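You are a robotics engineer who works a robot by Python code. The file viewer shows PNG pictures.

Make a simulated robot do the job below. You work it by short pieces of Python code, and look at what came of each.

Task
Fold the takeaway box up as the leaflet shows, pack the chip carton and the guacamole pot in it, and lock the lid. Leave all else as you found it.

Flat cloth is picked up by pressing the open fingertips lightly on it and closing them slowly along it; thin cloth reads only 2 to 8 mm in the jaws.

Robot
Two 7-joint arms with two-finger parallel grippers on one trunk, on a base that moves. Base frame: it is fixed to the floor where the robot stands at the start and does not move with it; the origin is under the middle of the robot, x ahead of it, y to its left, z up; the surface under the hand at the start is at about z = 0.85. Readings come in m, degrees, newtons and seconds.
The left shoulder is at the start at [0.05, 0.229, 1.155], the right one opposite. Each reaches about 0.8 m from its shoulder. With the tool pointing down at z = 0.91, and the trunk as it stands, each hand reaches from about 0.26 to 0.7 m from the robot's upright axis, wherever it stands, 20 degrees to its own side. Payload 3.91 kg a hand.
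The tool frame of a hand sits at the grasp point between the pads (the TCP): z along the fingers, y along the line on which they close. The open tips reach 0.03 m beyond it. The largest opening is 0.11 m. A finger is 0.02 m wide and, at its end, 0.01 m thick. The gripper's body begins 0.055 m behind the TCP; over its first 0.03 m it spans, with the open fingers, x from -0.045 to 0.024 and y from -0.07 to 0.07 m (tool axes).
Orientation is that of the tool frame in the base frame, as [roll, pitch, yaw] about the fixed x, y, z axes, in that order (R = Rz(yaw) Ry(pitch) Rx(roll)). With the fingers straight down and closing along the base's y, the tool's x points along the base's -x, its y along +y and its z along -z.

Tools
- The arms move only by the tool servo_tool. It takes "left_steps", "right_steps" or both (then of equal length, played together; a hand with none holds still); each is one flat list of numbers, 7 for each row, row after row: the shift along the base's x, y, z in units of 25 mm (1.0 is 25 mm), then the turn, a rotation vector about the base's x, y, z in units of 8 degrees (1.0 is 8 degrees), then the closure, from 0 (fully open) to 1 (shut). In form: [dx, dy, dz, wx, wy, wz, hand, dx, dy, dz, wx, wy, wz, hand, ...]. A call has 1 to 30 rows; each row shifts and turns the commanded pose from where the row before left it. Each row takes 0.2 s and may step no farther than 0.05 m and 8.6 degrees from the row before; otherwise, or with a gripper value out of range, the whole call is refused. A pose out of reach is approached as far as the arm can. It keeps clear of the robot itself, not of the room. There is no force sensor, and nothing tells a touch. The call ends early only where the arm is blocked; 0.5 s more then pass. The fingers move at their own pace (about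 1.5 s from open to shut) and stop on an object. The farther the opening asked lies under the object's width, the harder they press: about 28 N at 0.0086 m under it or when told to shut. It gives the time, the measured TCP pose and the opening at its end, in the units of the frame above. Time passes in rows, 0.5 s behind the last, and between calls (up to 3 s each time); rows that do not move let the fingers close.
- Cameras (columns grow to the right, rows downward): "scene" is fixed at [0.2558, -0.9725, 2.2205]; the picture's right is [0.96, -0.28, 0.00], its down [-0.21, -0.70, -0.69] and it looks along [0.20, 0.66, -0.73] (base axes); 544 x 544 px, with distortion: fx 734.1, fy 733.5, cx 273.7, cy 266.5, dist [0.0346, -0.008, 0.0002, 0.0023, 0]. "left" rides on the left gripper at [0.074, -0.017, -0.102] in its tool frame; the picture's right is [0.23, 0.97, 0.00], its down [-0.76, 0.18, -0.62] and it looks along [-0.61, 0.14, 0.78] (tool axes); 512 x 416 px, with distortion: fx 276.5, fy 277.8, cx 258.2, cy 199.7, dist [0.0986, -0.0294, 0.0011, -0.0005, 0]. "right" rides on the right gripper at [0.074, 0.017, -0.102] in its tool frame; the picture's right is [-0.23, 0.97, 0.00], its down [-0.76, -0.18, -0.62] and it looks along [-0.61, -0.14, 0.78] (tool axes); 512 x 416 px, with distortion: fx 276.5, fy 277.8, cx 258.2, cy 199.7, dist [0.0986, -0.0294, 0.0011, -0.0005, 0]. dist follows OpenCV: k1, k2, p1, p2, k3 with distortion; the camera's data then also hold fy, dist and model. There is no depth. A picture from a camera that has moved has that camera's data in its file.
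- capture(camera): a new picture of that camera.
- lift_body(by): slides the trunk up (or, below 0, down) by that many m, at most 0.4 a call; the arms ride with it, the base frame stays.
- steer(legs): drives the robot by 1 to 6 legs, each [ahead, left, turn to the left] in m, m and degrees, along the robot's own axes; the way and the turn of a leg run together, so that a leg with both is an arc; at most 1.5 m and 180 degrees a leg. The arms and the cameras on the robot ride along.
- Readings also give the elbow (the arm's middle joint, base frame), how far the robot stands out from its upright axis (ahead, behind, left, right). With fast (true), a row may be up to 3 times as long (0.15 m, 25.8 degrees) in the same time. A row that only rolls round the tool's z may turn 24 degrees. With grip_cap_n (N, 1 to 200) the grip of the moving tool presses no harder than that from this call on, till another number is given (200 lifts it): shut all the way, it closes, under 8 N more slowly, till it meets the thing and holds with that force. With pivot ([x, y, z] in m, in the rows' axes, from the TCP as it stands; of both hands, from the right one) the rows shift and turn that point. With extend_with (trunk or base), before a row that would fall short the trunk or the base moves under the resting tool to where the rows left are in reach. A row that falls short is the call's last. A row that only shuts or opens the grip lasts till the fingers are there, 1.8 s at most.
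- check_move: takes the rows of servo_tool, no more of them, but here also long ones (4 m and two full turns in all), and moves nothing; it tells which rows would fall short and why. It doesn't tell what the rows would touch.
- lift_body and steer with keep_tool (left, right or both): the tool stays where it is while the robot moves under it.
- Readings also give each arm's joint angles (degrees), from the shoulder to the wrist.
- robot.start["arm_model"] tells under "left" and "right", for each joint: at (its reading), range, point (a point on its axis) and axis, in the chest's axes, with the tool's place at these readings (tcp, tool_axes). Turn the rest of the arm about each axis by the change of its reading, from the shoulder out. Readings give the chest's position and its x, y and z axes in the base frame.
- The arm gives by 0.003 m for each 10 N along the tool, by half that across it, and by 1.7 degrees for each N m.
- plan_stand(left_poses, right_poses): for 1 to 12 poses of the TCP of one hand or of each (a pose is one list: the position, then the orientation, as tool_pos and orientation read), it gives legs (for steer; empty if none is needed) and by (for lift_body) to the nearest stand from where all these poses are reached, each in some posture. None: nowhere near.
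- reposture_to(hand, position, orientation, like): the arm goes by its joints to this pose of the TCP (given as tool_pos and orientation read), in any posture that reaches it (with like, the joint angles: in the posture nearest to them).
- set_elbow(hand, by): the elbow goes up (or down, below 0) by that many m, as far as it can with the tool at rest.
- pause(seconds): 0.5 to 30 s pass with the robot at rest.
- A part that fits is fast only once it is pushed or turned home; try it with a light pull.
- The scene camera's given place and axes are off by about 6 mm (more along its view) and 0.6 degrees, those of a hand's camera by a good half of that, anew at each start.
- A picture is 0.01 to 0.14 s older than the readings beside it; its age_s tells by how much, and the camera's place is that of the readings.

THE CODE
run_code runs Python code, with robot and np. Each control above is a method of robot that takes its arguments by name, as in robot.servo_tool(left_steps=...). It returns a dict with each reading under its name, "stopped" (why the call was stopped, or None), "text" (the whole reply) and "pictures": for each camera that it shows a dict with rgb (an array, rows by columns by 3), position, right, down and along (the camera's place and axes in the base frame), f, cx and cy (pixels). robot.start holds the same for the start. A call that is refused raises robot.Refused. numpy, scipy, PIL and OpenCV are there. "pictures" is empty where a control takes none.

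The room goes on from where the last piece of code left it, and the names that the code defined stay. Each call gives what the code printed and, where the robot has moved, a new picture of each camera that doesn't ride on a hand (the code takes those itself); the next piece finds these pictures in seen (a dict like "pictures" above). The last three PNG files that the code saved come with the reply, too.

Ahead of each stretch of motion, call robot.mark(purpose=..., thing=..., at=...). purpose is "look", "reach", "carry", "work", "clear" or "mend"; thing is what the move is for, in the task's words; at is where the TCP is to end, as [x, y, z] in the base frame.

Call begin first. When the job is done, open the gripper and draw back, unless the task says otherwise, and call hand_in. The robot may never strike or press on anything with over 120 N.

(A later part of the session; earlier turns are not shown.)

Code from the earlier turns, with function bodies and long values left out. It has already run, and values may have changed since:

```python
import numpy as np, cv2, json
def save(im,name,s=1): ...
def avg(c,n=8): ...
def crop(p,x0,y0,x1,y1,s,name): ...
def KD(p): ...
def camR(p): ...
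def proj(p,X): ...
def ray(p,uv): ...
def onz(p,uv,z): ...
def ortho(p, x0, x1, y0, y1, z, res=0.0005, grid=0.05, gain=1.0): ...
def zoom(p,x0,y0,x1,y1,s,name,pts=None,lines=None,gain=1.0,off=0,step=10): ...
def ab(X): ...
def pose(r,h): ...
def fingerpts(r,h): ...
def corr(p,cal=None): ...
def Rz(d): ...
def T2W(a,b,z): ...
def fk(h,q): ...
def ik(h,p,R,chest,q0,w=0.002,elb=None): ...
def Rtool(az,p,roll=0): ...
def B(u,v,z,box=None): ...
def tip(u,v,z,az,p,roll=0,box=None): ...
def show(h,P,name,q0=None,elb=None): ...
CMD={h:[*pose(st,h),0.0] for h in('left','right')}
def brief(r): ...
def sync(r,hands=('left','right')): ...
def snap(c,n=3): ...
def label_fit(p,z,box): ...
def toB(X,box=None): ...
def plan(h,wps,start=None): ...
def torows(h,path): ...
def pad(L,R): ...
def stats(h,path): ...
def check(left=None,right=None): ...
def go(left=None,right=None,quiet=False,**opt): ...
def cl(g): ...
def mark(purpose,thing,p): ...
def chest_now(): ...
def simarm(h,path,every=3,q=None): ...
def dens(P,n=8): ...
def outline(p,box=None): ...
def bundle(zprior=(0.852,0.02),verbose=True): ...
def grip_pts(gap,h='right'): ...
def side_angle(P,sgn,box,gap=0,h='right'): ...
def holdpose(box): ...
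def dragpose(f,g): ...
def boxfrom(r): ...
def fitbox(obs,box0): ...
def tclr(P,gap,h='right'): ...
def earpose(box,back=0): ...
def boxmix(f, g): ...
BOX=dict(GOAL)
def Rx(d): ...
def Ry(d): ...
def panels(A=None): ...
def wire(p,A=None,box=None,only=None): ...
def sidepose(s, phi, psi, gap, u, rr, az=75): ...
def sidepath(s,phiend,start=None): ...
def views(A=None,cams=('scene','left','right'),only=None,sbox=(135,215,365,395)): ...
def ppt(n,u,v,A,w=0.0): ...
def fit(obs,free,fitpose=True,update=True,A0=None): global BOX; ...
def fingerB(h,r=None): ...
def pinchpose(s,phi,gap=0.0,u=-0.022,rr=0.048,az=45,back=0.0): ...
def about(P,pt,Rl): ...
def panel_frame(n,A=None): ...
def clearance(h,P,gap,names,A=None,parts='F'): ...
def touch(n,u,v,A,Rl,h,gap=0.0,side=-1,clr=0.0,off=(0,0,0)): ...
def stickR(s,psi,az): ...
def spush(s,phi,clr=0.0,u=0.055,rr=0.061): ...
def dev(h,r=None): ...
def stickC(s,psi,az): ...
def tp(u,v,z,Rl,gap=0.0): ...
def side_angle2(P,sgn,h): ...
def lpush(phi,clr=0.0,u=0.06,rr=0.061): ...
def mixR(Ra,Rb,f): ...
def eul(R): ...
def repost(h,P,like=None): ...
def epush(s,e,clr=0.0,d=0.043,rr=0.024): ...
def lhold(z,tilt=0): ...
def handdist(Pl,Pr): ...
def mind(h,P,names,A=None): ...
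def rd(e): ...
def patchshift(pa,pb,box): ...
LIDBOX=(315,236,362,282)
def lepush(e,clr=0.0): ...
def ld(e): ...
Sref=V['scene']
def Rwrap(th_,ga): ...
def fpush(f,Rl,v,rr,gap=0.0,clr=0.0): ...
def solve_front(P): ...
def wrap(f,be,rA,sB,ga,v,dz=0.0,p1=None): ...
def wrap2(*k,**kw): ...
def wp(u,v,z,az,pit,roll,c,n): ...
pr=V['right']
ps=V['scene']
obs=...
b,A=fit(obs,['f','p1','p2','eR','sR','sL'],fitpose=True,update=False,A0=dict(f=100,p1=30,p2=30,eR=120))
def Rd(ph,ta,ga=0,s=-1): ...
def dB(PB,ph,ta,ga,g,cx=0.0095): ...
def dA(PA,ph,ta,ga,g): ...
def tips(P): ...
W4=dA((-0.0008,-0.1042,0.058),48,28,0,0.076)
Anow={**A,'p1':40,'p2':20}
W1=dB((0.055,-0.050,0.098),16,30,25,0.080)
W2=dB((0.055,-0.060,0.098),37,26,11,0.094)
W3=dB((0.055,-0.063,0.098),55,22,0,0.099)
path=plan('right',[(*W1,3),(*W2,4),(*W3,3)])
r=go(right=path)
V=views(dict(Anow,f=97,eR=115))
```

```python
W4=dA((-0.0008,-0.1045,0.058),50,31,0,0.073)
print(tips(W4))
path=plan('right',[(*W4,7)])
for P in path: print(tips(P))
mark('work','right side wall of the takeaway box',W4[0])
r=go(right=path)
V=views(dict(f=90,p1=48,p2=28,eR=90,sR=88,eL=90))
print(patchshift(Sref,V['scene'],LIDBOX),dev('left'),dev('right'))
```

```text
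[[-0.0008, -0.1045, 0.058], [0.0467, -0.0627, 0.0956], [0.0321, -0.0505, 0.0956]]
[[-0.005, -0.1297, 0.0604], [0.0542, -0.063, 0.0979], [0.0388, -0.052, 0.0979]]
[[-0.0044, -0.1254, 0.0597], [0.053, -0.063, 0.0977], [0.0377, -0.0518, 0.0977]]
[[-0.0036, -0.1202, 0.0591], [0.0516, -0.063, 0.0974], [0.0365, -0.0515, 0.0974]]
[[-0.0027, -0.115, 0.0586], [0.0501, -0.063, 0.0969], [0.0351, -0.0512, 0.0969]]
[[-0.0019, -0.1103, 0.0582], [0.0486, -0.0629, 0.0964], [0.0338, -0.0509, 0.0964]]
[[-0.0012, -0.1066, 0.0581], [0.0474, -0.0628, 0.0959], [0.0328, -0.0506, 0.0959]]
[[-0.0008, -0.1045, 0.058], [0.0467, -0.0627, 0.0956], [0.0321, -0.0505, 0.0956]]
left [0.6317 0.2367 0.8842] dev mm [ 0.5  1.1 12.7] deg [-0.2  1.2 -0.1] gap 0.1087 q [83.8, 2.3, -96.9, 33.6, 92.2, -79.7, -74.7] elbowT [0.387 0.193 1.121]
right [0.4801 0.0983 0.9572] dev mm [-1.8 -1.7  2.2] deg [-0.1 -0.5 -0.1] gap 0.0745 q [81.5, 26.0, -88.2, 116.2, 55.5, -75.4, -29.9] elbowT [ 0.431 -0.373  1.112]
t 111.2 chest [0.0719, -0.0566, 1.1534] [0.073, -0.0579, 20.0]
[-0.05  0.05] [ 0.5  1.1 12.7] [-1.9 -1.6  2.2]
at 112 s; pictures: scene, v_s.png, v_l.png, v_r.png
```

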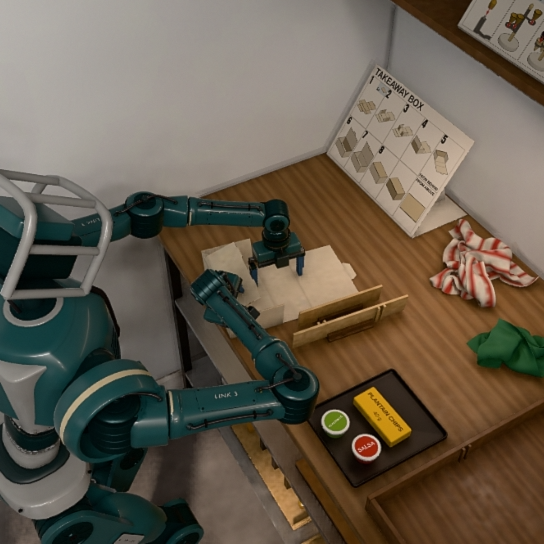

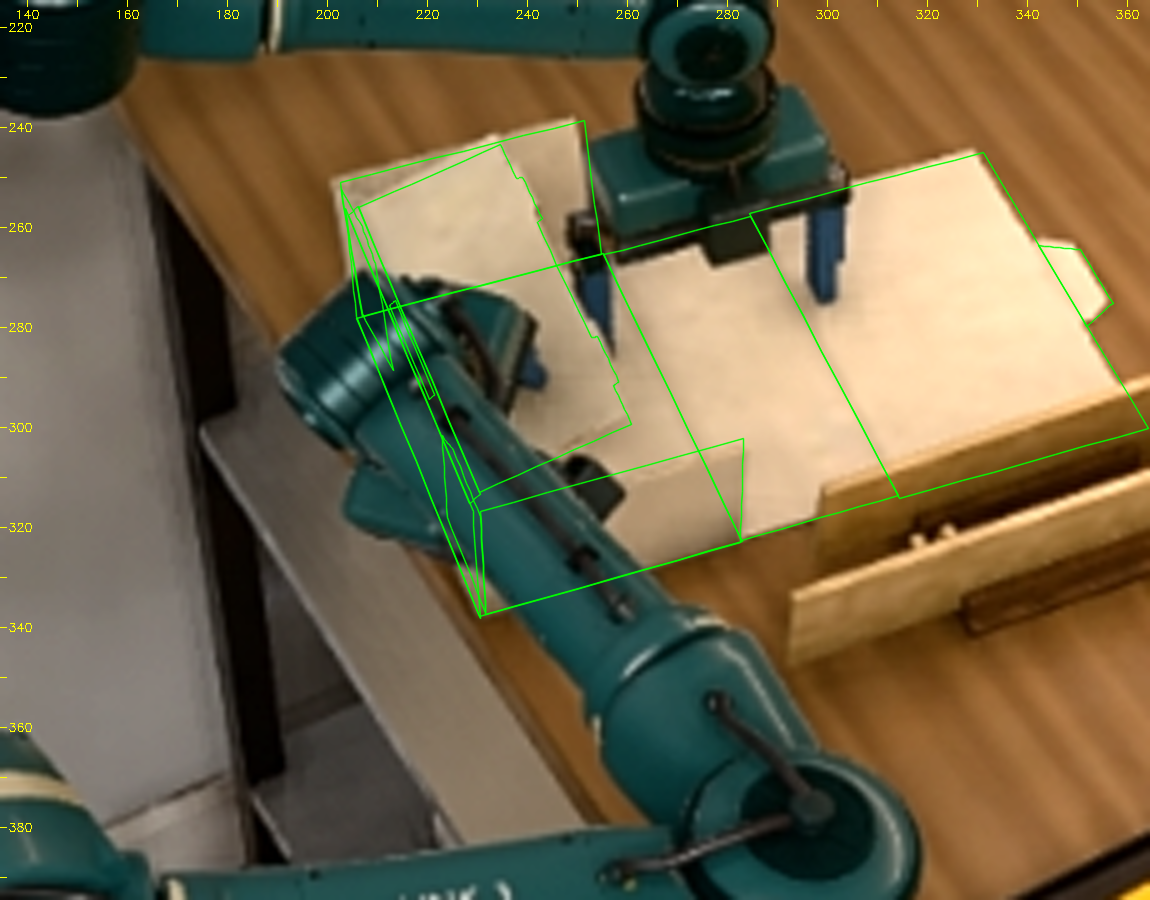

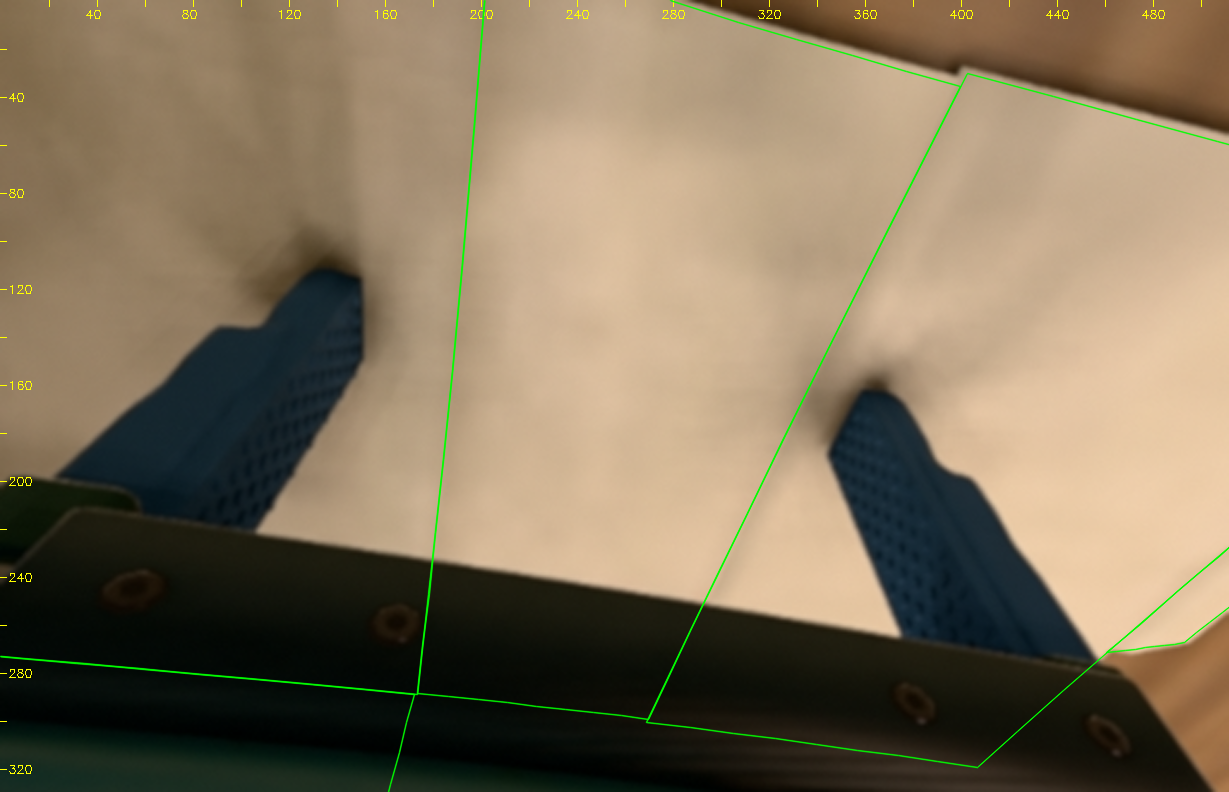

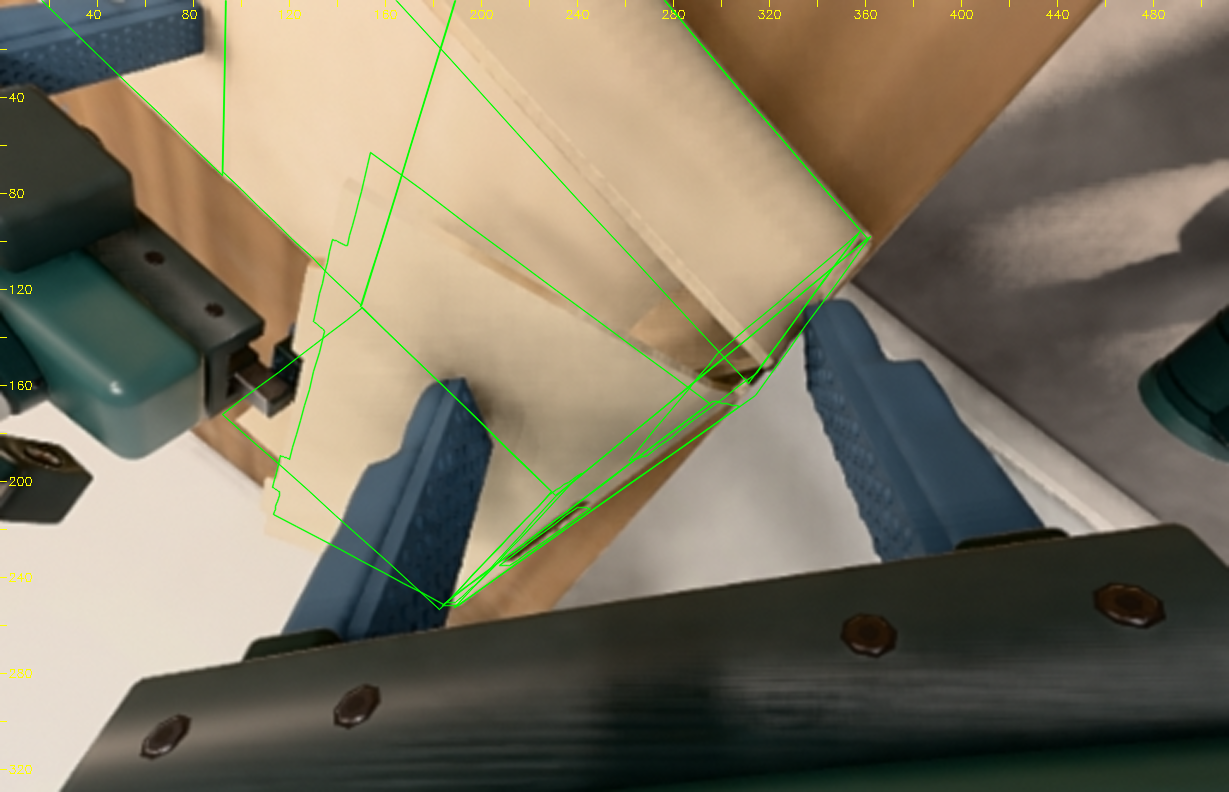

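```python
zoom(V['right'],220,70,380,190,7,'z1.png',gain=1.5,off=70)
zoom(V['scene'],190,225,290,345,9,'z2.png',gain=1.3)
zoom(V['right'],60,0,400,270,3.4,'z3.png',step=20,gain=1.6,off=80)
```

```text
at 112 s; pictures: z1.png, z2.png, z3.png
```

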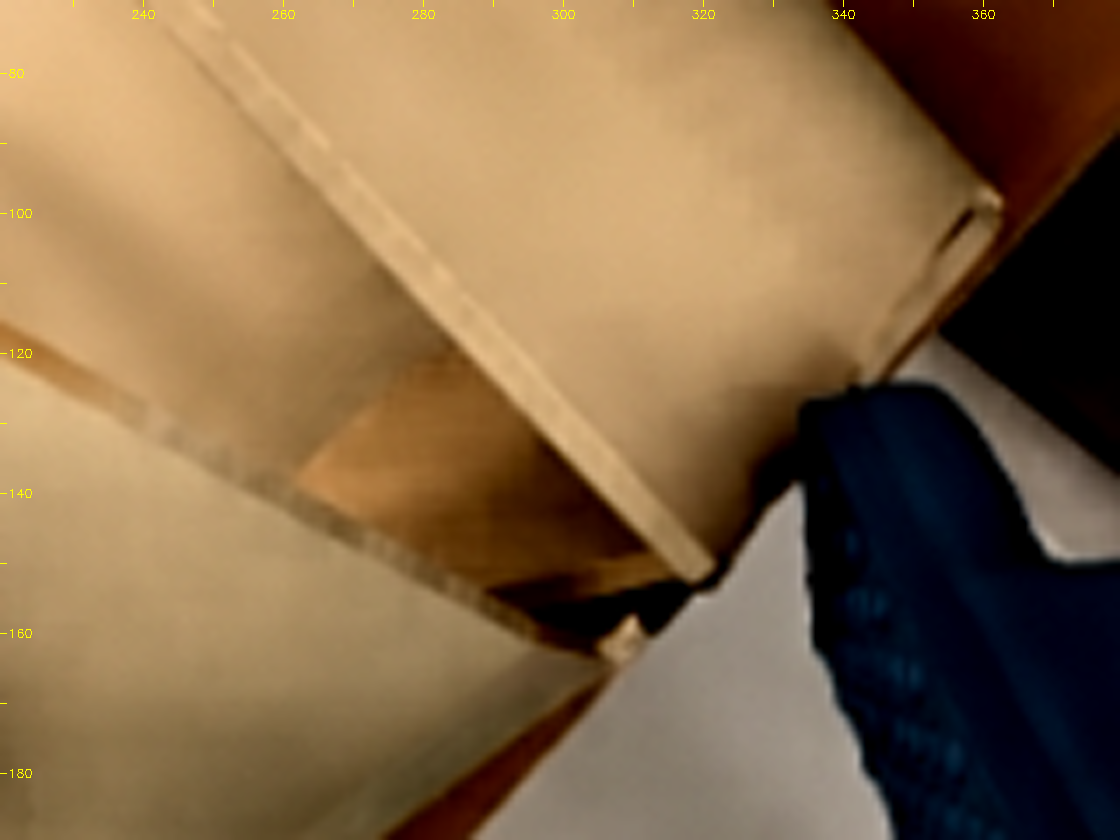

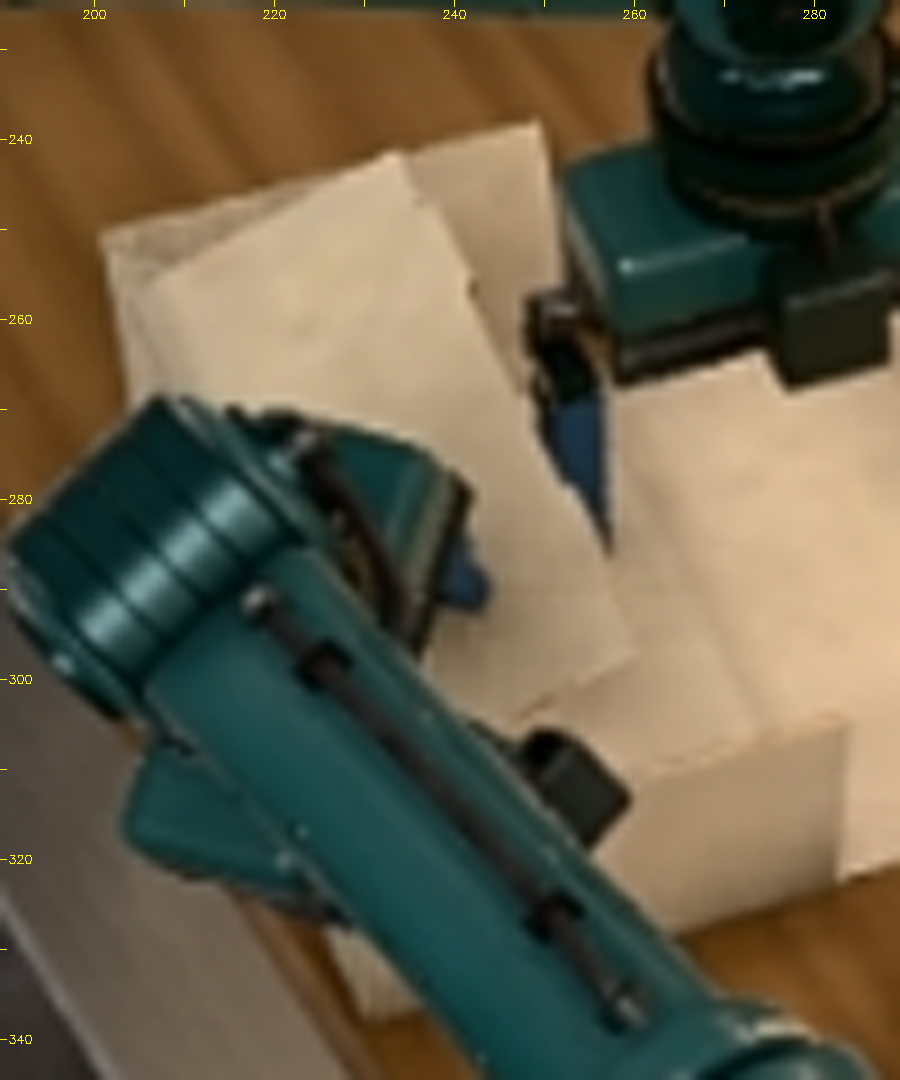

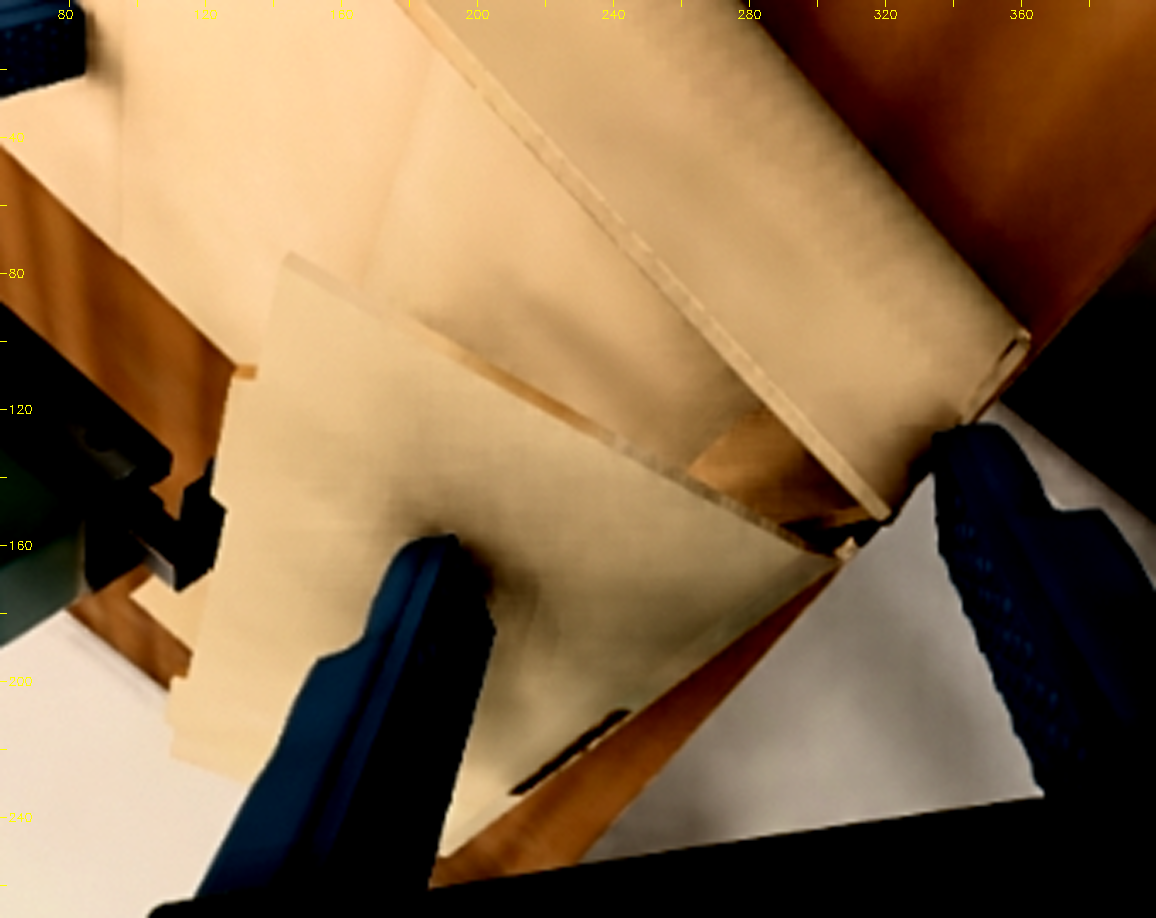

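```python
def dAc(PA,ph,ta,ga,g,cx=-0.0095):
    Rl=Rd(ph,ta,ga); p=np.array(PA)-Rl@np.array([cx,g/2,0.03]); return B(*p),Rz(BOX['yaw'])@Rl,cl(g)
W5=dAc((0.005,-0.1095,0.061),52,37,0,0.072)
W6=dAc((0.010,-0.1026,0.062),54,38,0,0.066)
print(tips(W5),tips(W6))
path=plan('right',[(*W5,4),(*W6,4)])
print(stats('right',path)); simarm('right',path,every=4)
mark('mend','right ear and side wall of the takeaway box',W6[0])
r=go(right=path)
V=views(dict(f=88,p1=42,p2=24,eR=90,sR=90,eL=90))
print(patchshift(Sref,V['scene'],LIDBOX),dev('left'),dev('right'))
```

```text
[[0.0125, -0.1153, 0.061], [0.0554, -0.0759, 0.1043], [0.0404, -0.0642, 0.1043]] [[0.0177, -0.1082, 0.062], [0.0559, -0.0717, 0.1026], [0.0406, -0.0605, 0.1026]]
(8, np.float64(0.0058), np.float64(1.94))
3 [ 80.  32. -88. 120.  50. -70. -32.] err 0.000 0.0 elb [ 0.421 -0.405  1.107] wr [ 0.414 -0.104  1.111]
7 [ 80.  32. -88. 119.  50. -67. -34.] err 0.000 0.0 elb [ 0.421 -0.405  1.106] wr [ 0.419 -0.105  1.108]
left [0.6319 0.2367 0.8843] dev mm [ 0.7  1.1 12.8] deg [-0.1  1.1 -0.1] gap 0.109 q [83.8, 2.3, -96.9, 33.6, 92.2, -79.7, -74.7] elbowT [0.387 0.193 1.121]
right [0.4943 0.0864 0.9603] dev mm [-0.8 -4.6  1.8] deg [-0.6 -0.3 -0.1] gap 0.0662 q [79.9, 32.3, -88.3, 119.8, 50.1, -68.2, -34.1] elbowT [ 0.421 -0.406  1.11 ]
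t 113.3 chest [0.072, -0.0563, 1.1553] [0.073, -0.058, 20.0]
[-0.05 -0.12] [ 0.7  1.  12.8] [-1.1 -4.5  1.8]
at 114 s; pictures: scene, v_s.png, v_l.png, v_r.png
```

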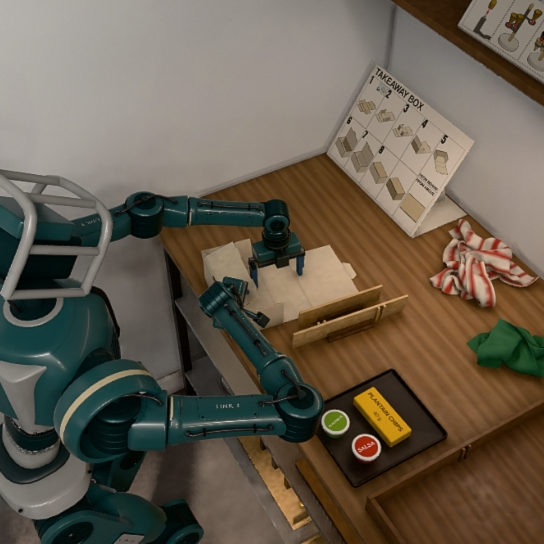

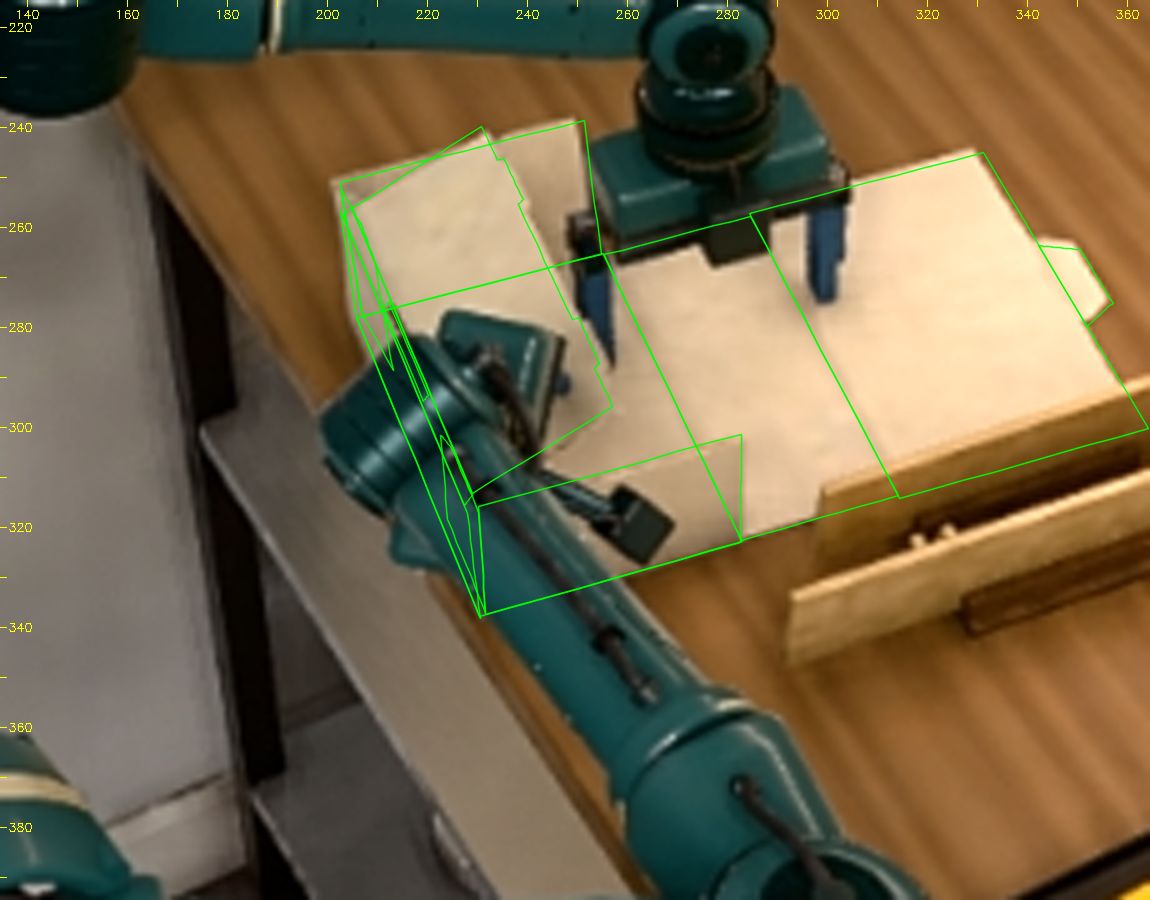

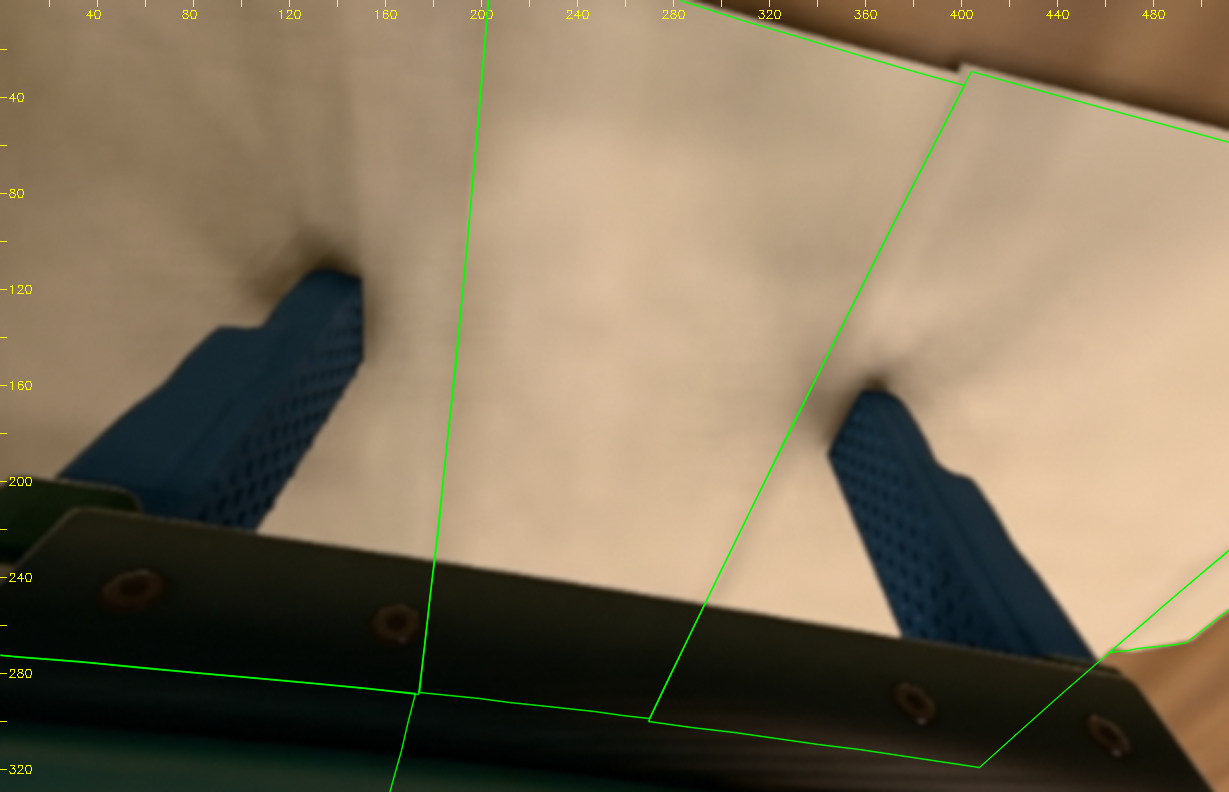

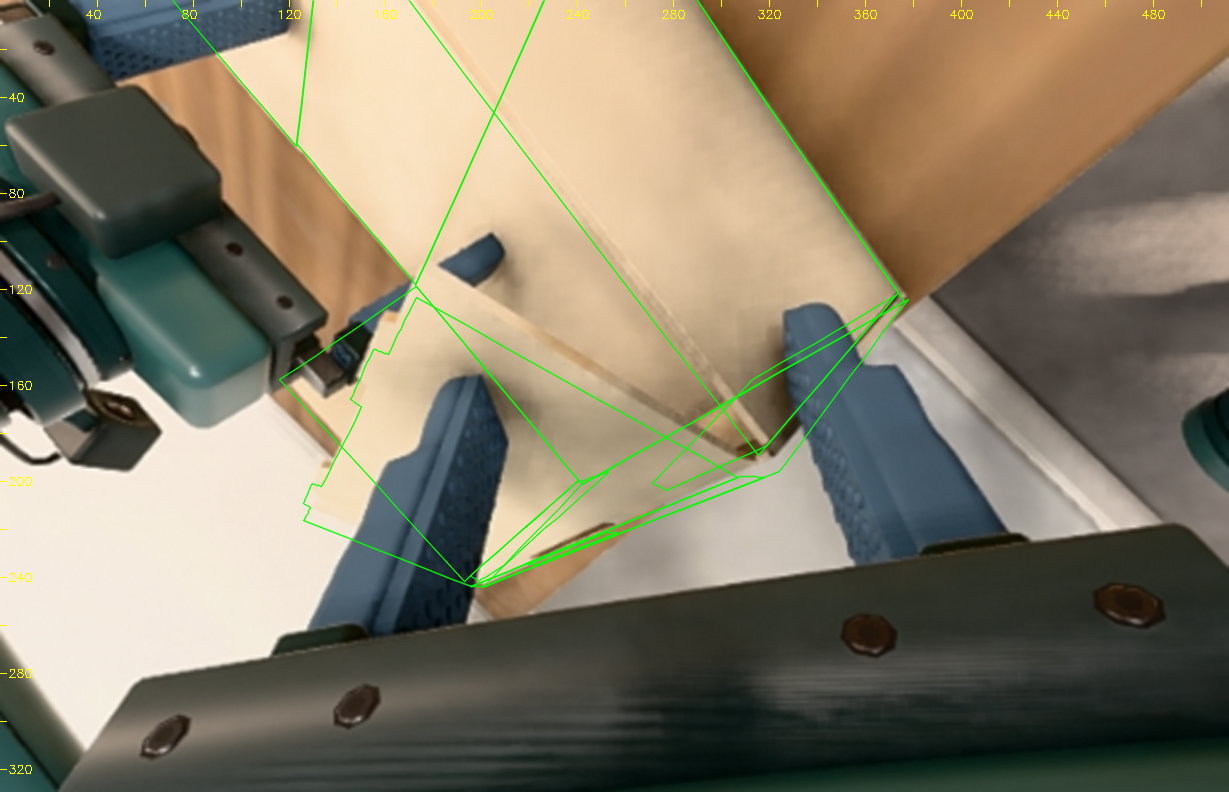

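```python
zoom(V['right'],260,130,360,215,11,'z1.png',gain=1.5,off=60)
zoom(V['right'],330,90,400,160,12,'z2.png',gain=1.4,off=50)
pr=V['right']; ps=V['scene']
zoom(ps,190,225,290,345,9,'z3.png',gain=1.3)
print(fingerB('right'))
```

```text
[[ 0.0392 -0.0647  0.1042]
 [ 0.0438 -0.0583  0.1103]
 [ 0.0554 -0.0765  0.1044]
 [ 0.06   -0.0701  0.1105]
 [ 0.0087 -0.1073  0.0637]
 [ 0.0041 -0.1137  0.0576]
 [ 0.0248 -0.1191  0.0639]
 [ 0.0202 -0.1255  0.0578]]
at 114 s; pictures: z1.png, z2.png, z3.png
```

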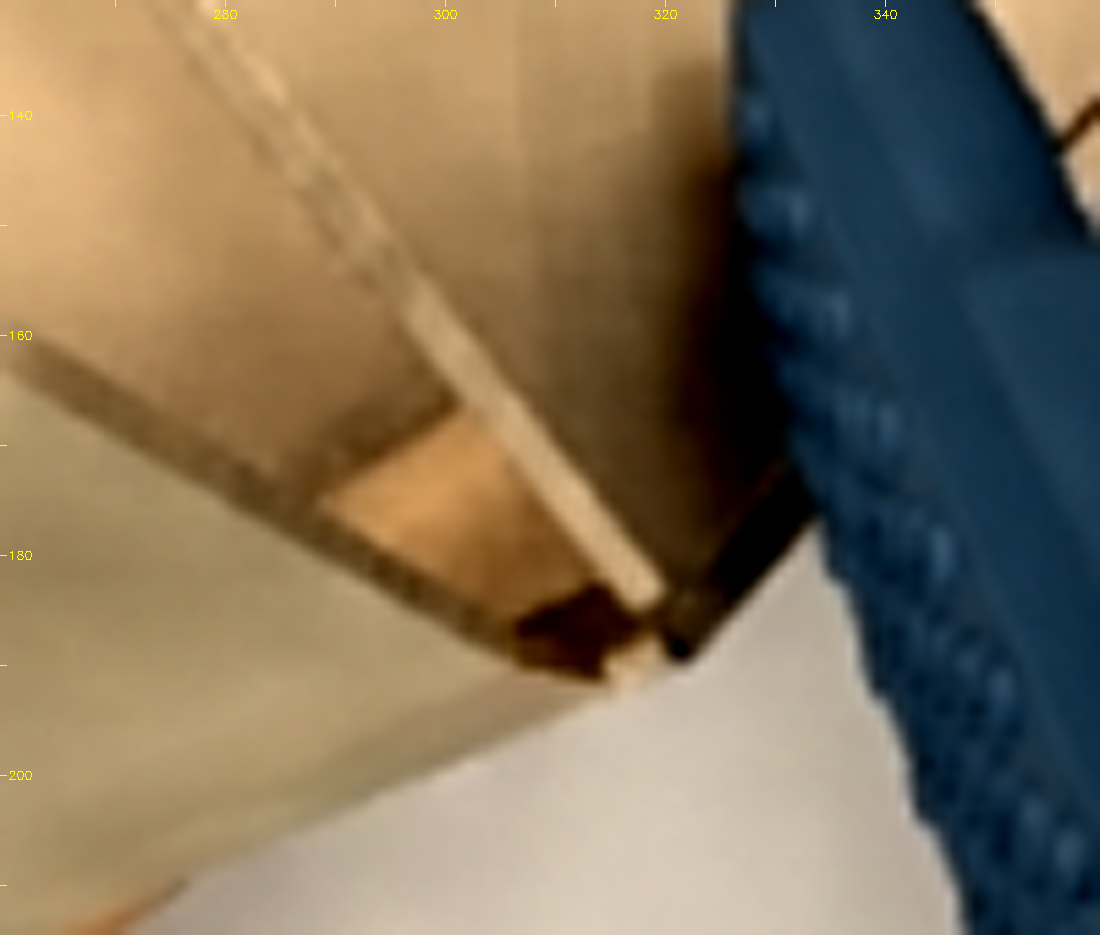

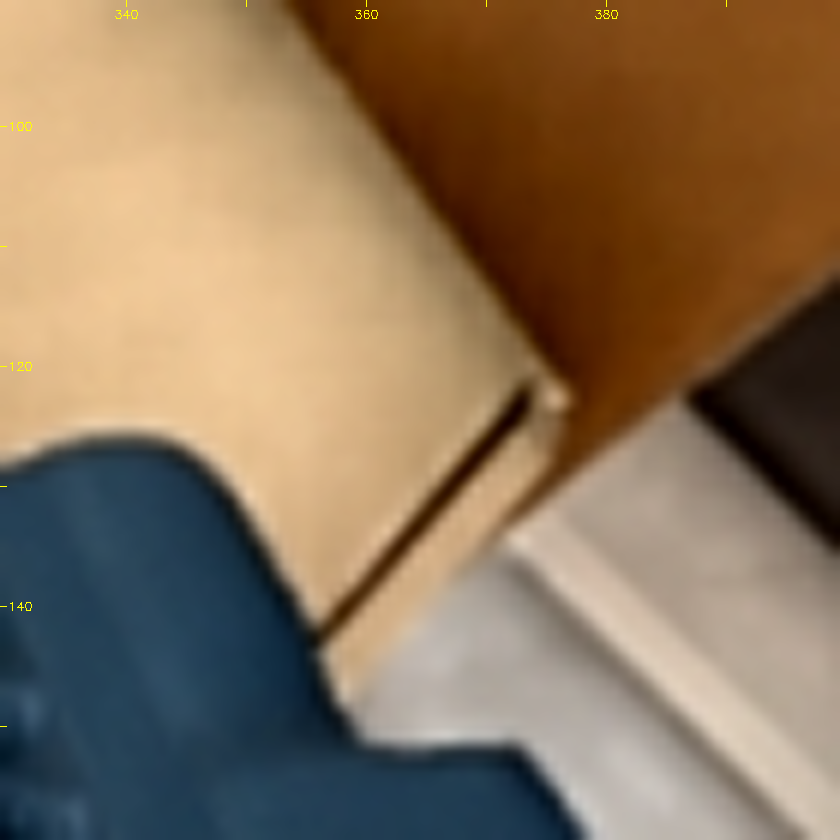

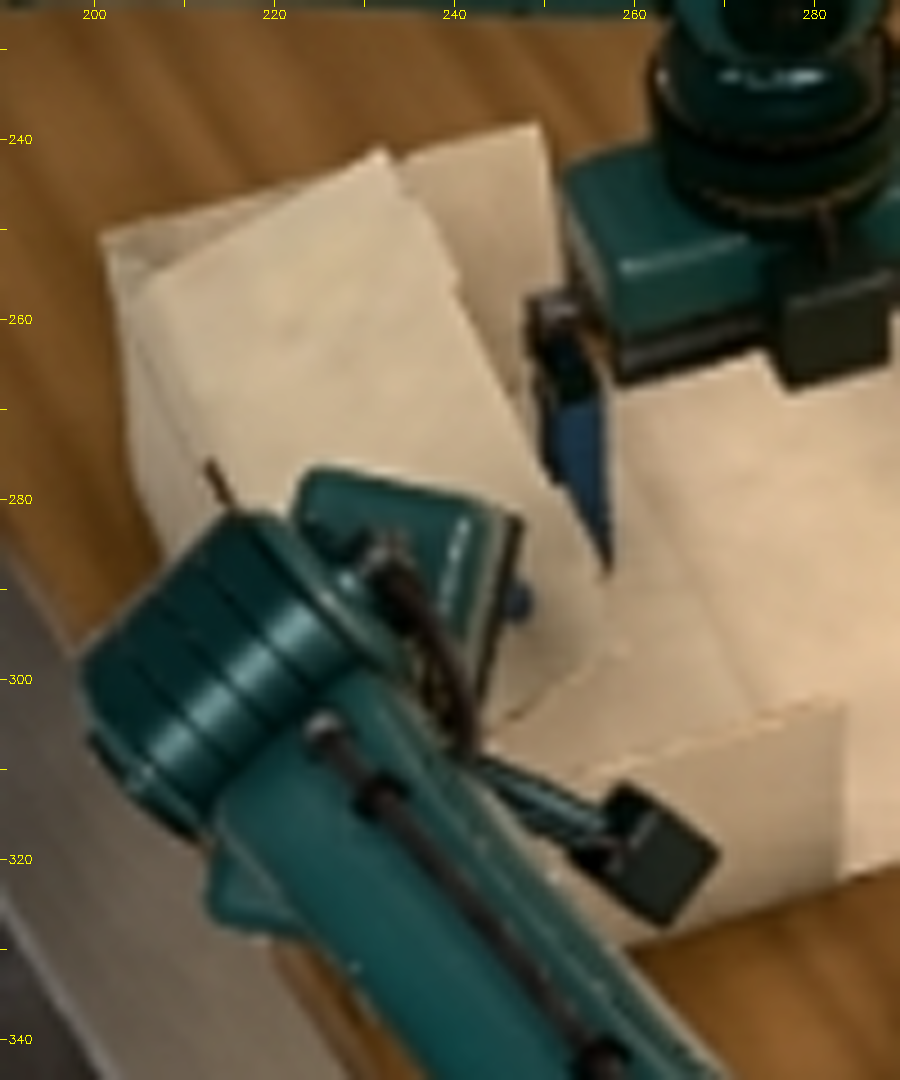

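```python
def dAB(PA,PB,ca=-0.0095,cb=0.0095):
    D=np.array(PB)-np.array(PA); w=cb-ca; h=np.sqrt(D[0]**2+D[1]**2-w*w); ph=np.degrees(np.arctan2(D[1],D[0])+np.arctan2(w,h)); ta=np.degrees(np.arctan2(D[2],h)); g=np.hypot(h,D[2])
    return dAc(PA,ph,ta,0,g,ca),(round(ph,1),round(ta,1),round(g,4))
W7,i7=dAB((0.009,-0.1135,0.063),(0.052,-0.078,0.1035)); W7b,i7b=dAB((0.008,-0.1125,0.063),(0.044,-0.074,0.103)); W8,i8=dAB((0.008,-0.1030,0.063),(0.044,-0.069,0.103))
print(i7,i7b,i8,tips(W8))
path=plan('right',[(*W7,3),(*W7b,3),(*W8,5)])
print(stats('right',path)); simarm('right',path,every=4)
mark('mend','right ear and side wall of the takeaway box',W8[0])
r=go(right=path)
V=views(dict(f=85,p1=46,p2=28,eR=85,sR=90,eL=85))
print(patchshift(Sref,V['scene'],LIDBOX),dev('left'),dev('right'))
```

```text
(np.float64(59.5), np.float64(37.7), np.float64(0.0662)) (np.float64(68.1), np.float64(39.1), np.float64(0.0634)) (np.float64(65.9), np.float64(41.2), np.float64(0.0608)) [[0.0167, -0.1069, 0.063], [0.044, -0.069, 0.103], [0.0267, -0.0612, 0.103]]
(11, np.float64(0.0042), np.float64(3.69))
3 [ 80.  36. -89. 120.  56. -61. -46.] err 0.000 0.0 elb [ 0.412 -0.425  1.111] wr [ 0.429 -0.125  1.109]
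7 [ 79.  37. -89. 120.  56. -57. -51.] err 0.000 0.0 elb [ 0.409 -0.432  1.108] wr [ 0.433 -0.132  1.104]
10 [ 79.  37. -88. 120.  53. -57. -48.] err 0.000 0.0 elb [ 0.41  -0.428  1.104] wr [ 0.429 -0.128  1.101]
left [0.632  0.2367 0.8841] dev mm [ 0.8  1.1 12.6] deg [-0.1  1.2 -0.1] gap 0.109 q [83.8, 2.2, -96.9, 33.6, 92.2, -79.8, -74.7] elbowT [0.387 0.191 1.119]
right [0.4917 0.0872 0.9591] dev mm [ 0.6 -1.6  1. ] deg [ 0.3 -0.3 -0.2] gap 0.0616 q [78.4, 36.9, -88.3, 120.2, 52.8, -57.0, -47.7] elbowT [ 0.412 -0.431  1.103]
t 116.8 chest [0.0724, -0.0559, 1.1552] [0.073, -0.058, 20.0]
[-0.06 -0.14] [ 0.8  1.  12.6] [ 0.5 -1.6  1. ]
at 117 s; pictures: scene, v_s.png, v_l.png, v_r.png
```

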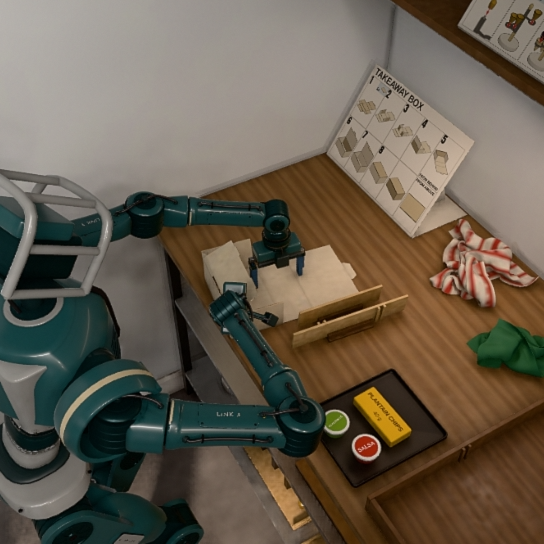

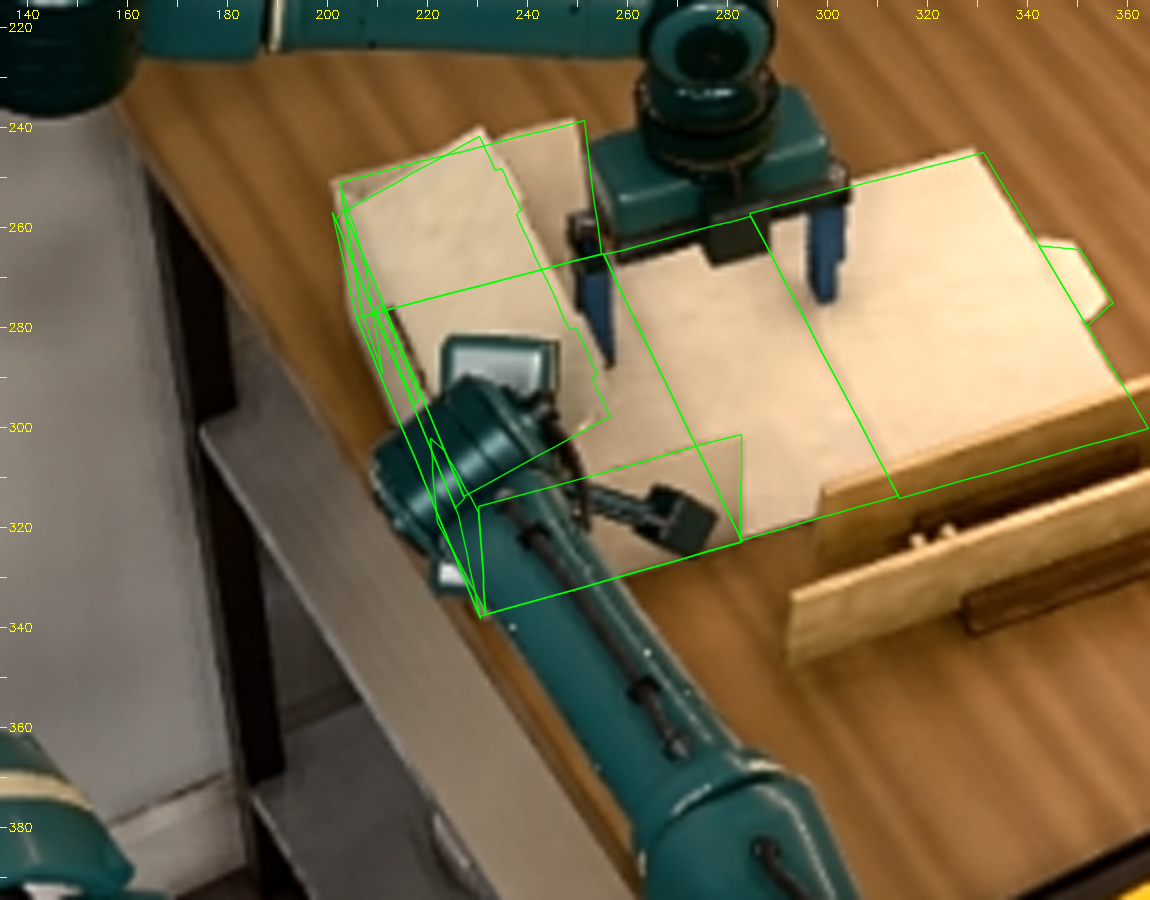

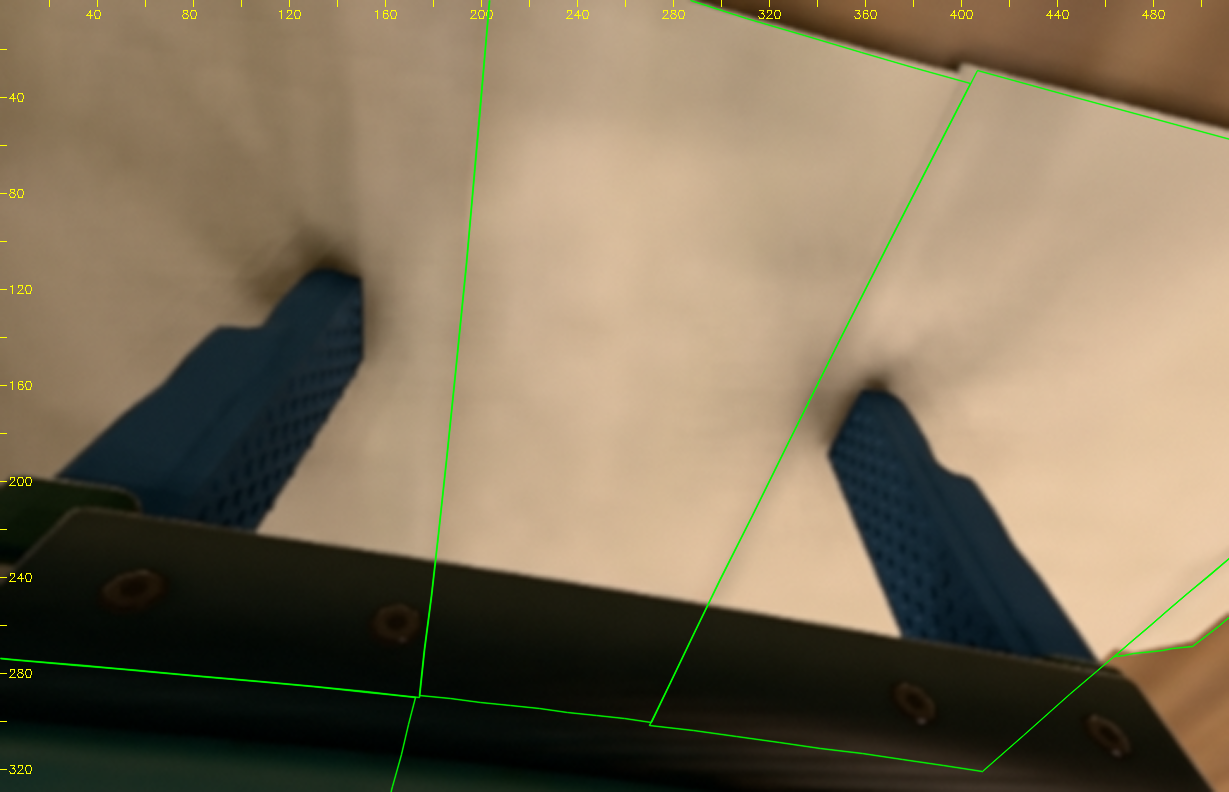

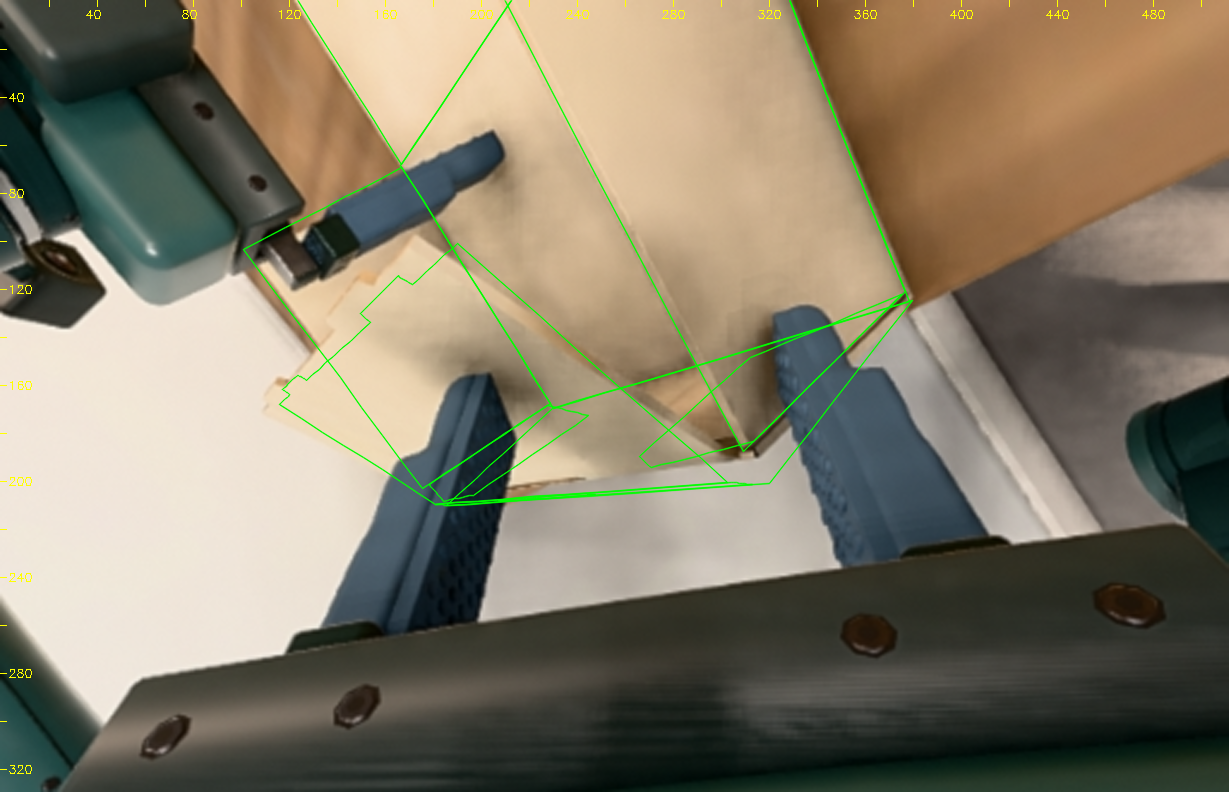

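```python
zoom(V['right'],250,130,350,215,11,'z1.png',gain=1.6,off=60)
pr=V['right']; ps=V['scene']
ls=[]
for e in (90,105,120,135):
    ls+=wire(pr,dict(f=90,sR=89.5,eR=e),only=['eR'])
zoom(pr,230,110,390,215,7,'z2.png',gain=1.6,off=60,lines=ls)
zoom(ps,190,225,290,345,9,'z3.png',gain=1.3)
print(fingerB('right'))
```

```text
[[ 0.027  -0.0624  0.1046]
 [ 0.0301 -0.0556  0.1112]
 [ 0.0453 -0.0706  0.1046]
 [ 0.0483 -0.0638  0.1113]
 [ 0.0082 -0.1044  0.0637]
 [ 0.0052 -0.1113  0.057 ]
 [ 0.0264 -0.1127  0.0638]
 [ 0.0234 -0.1195  0.0571]]
at 117 s; pictures: z1.png, z2.png, z3.png
```

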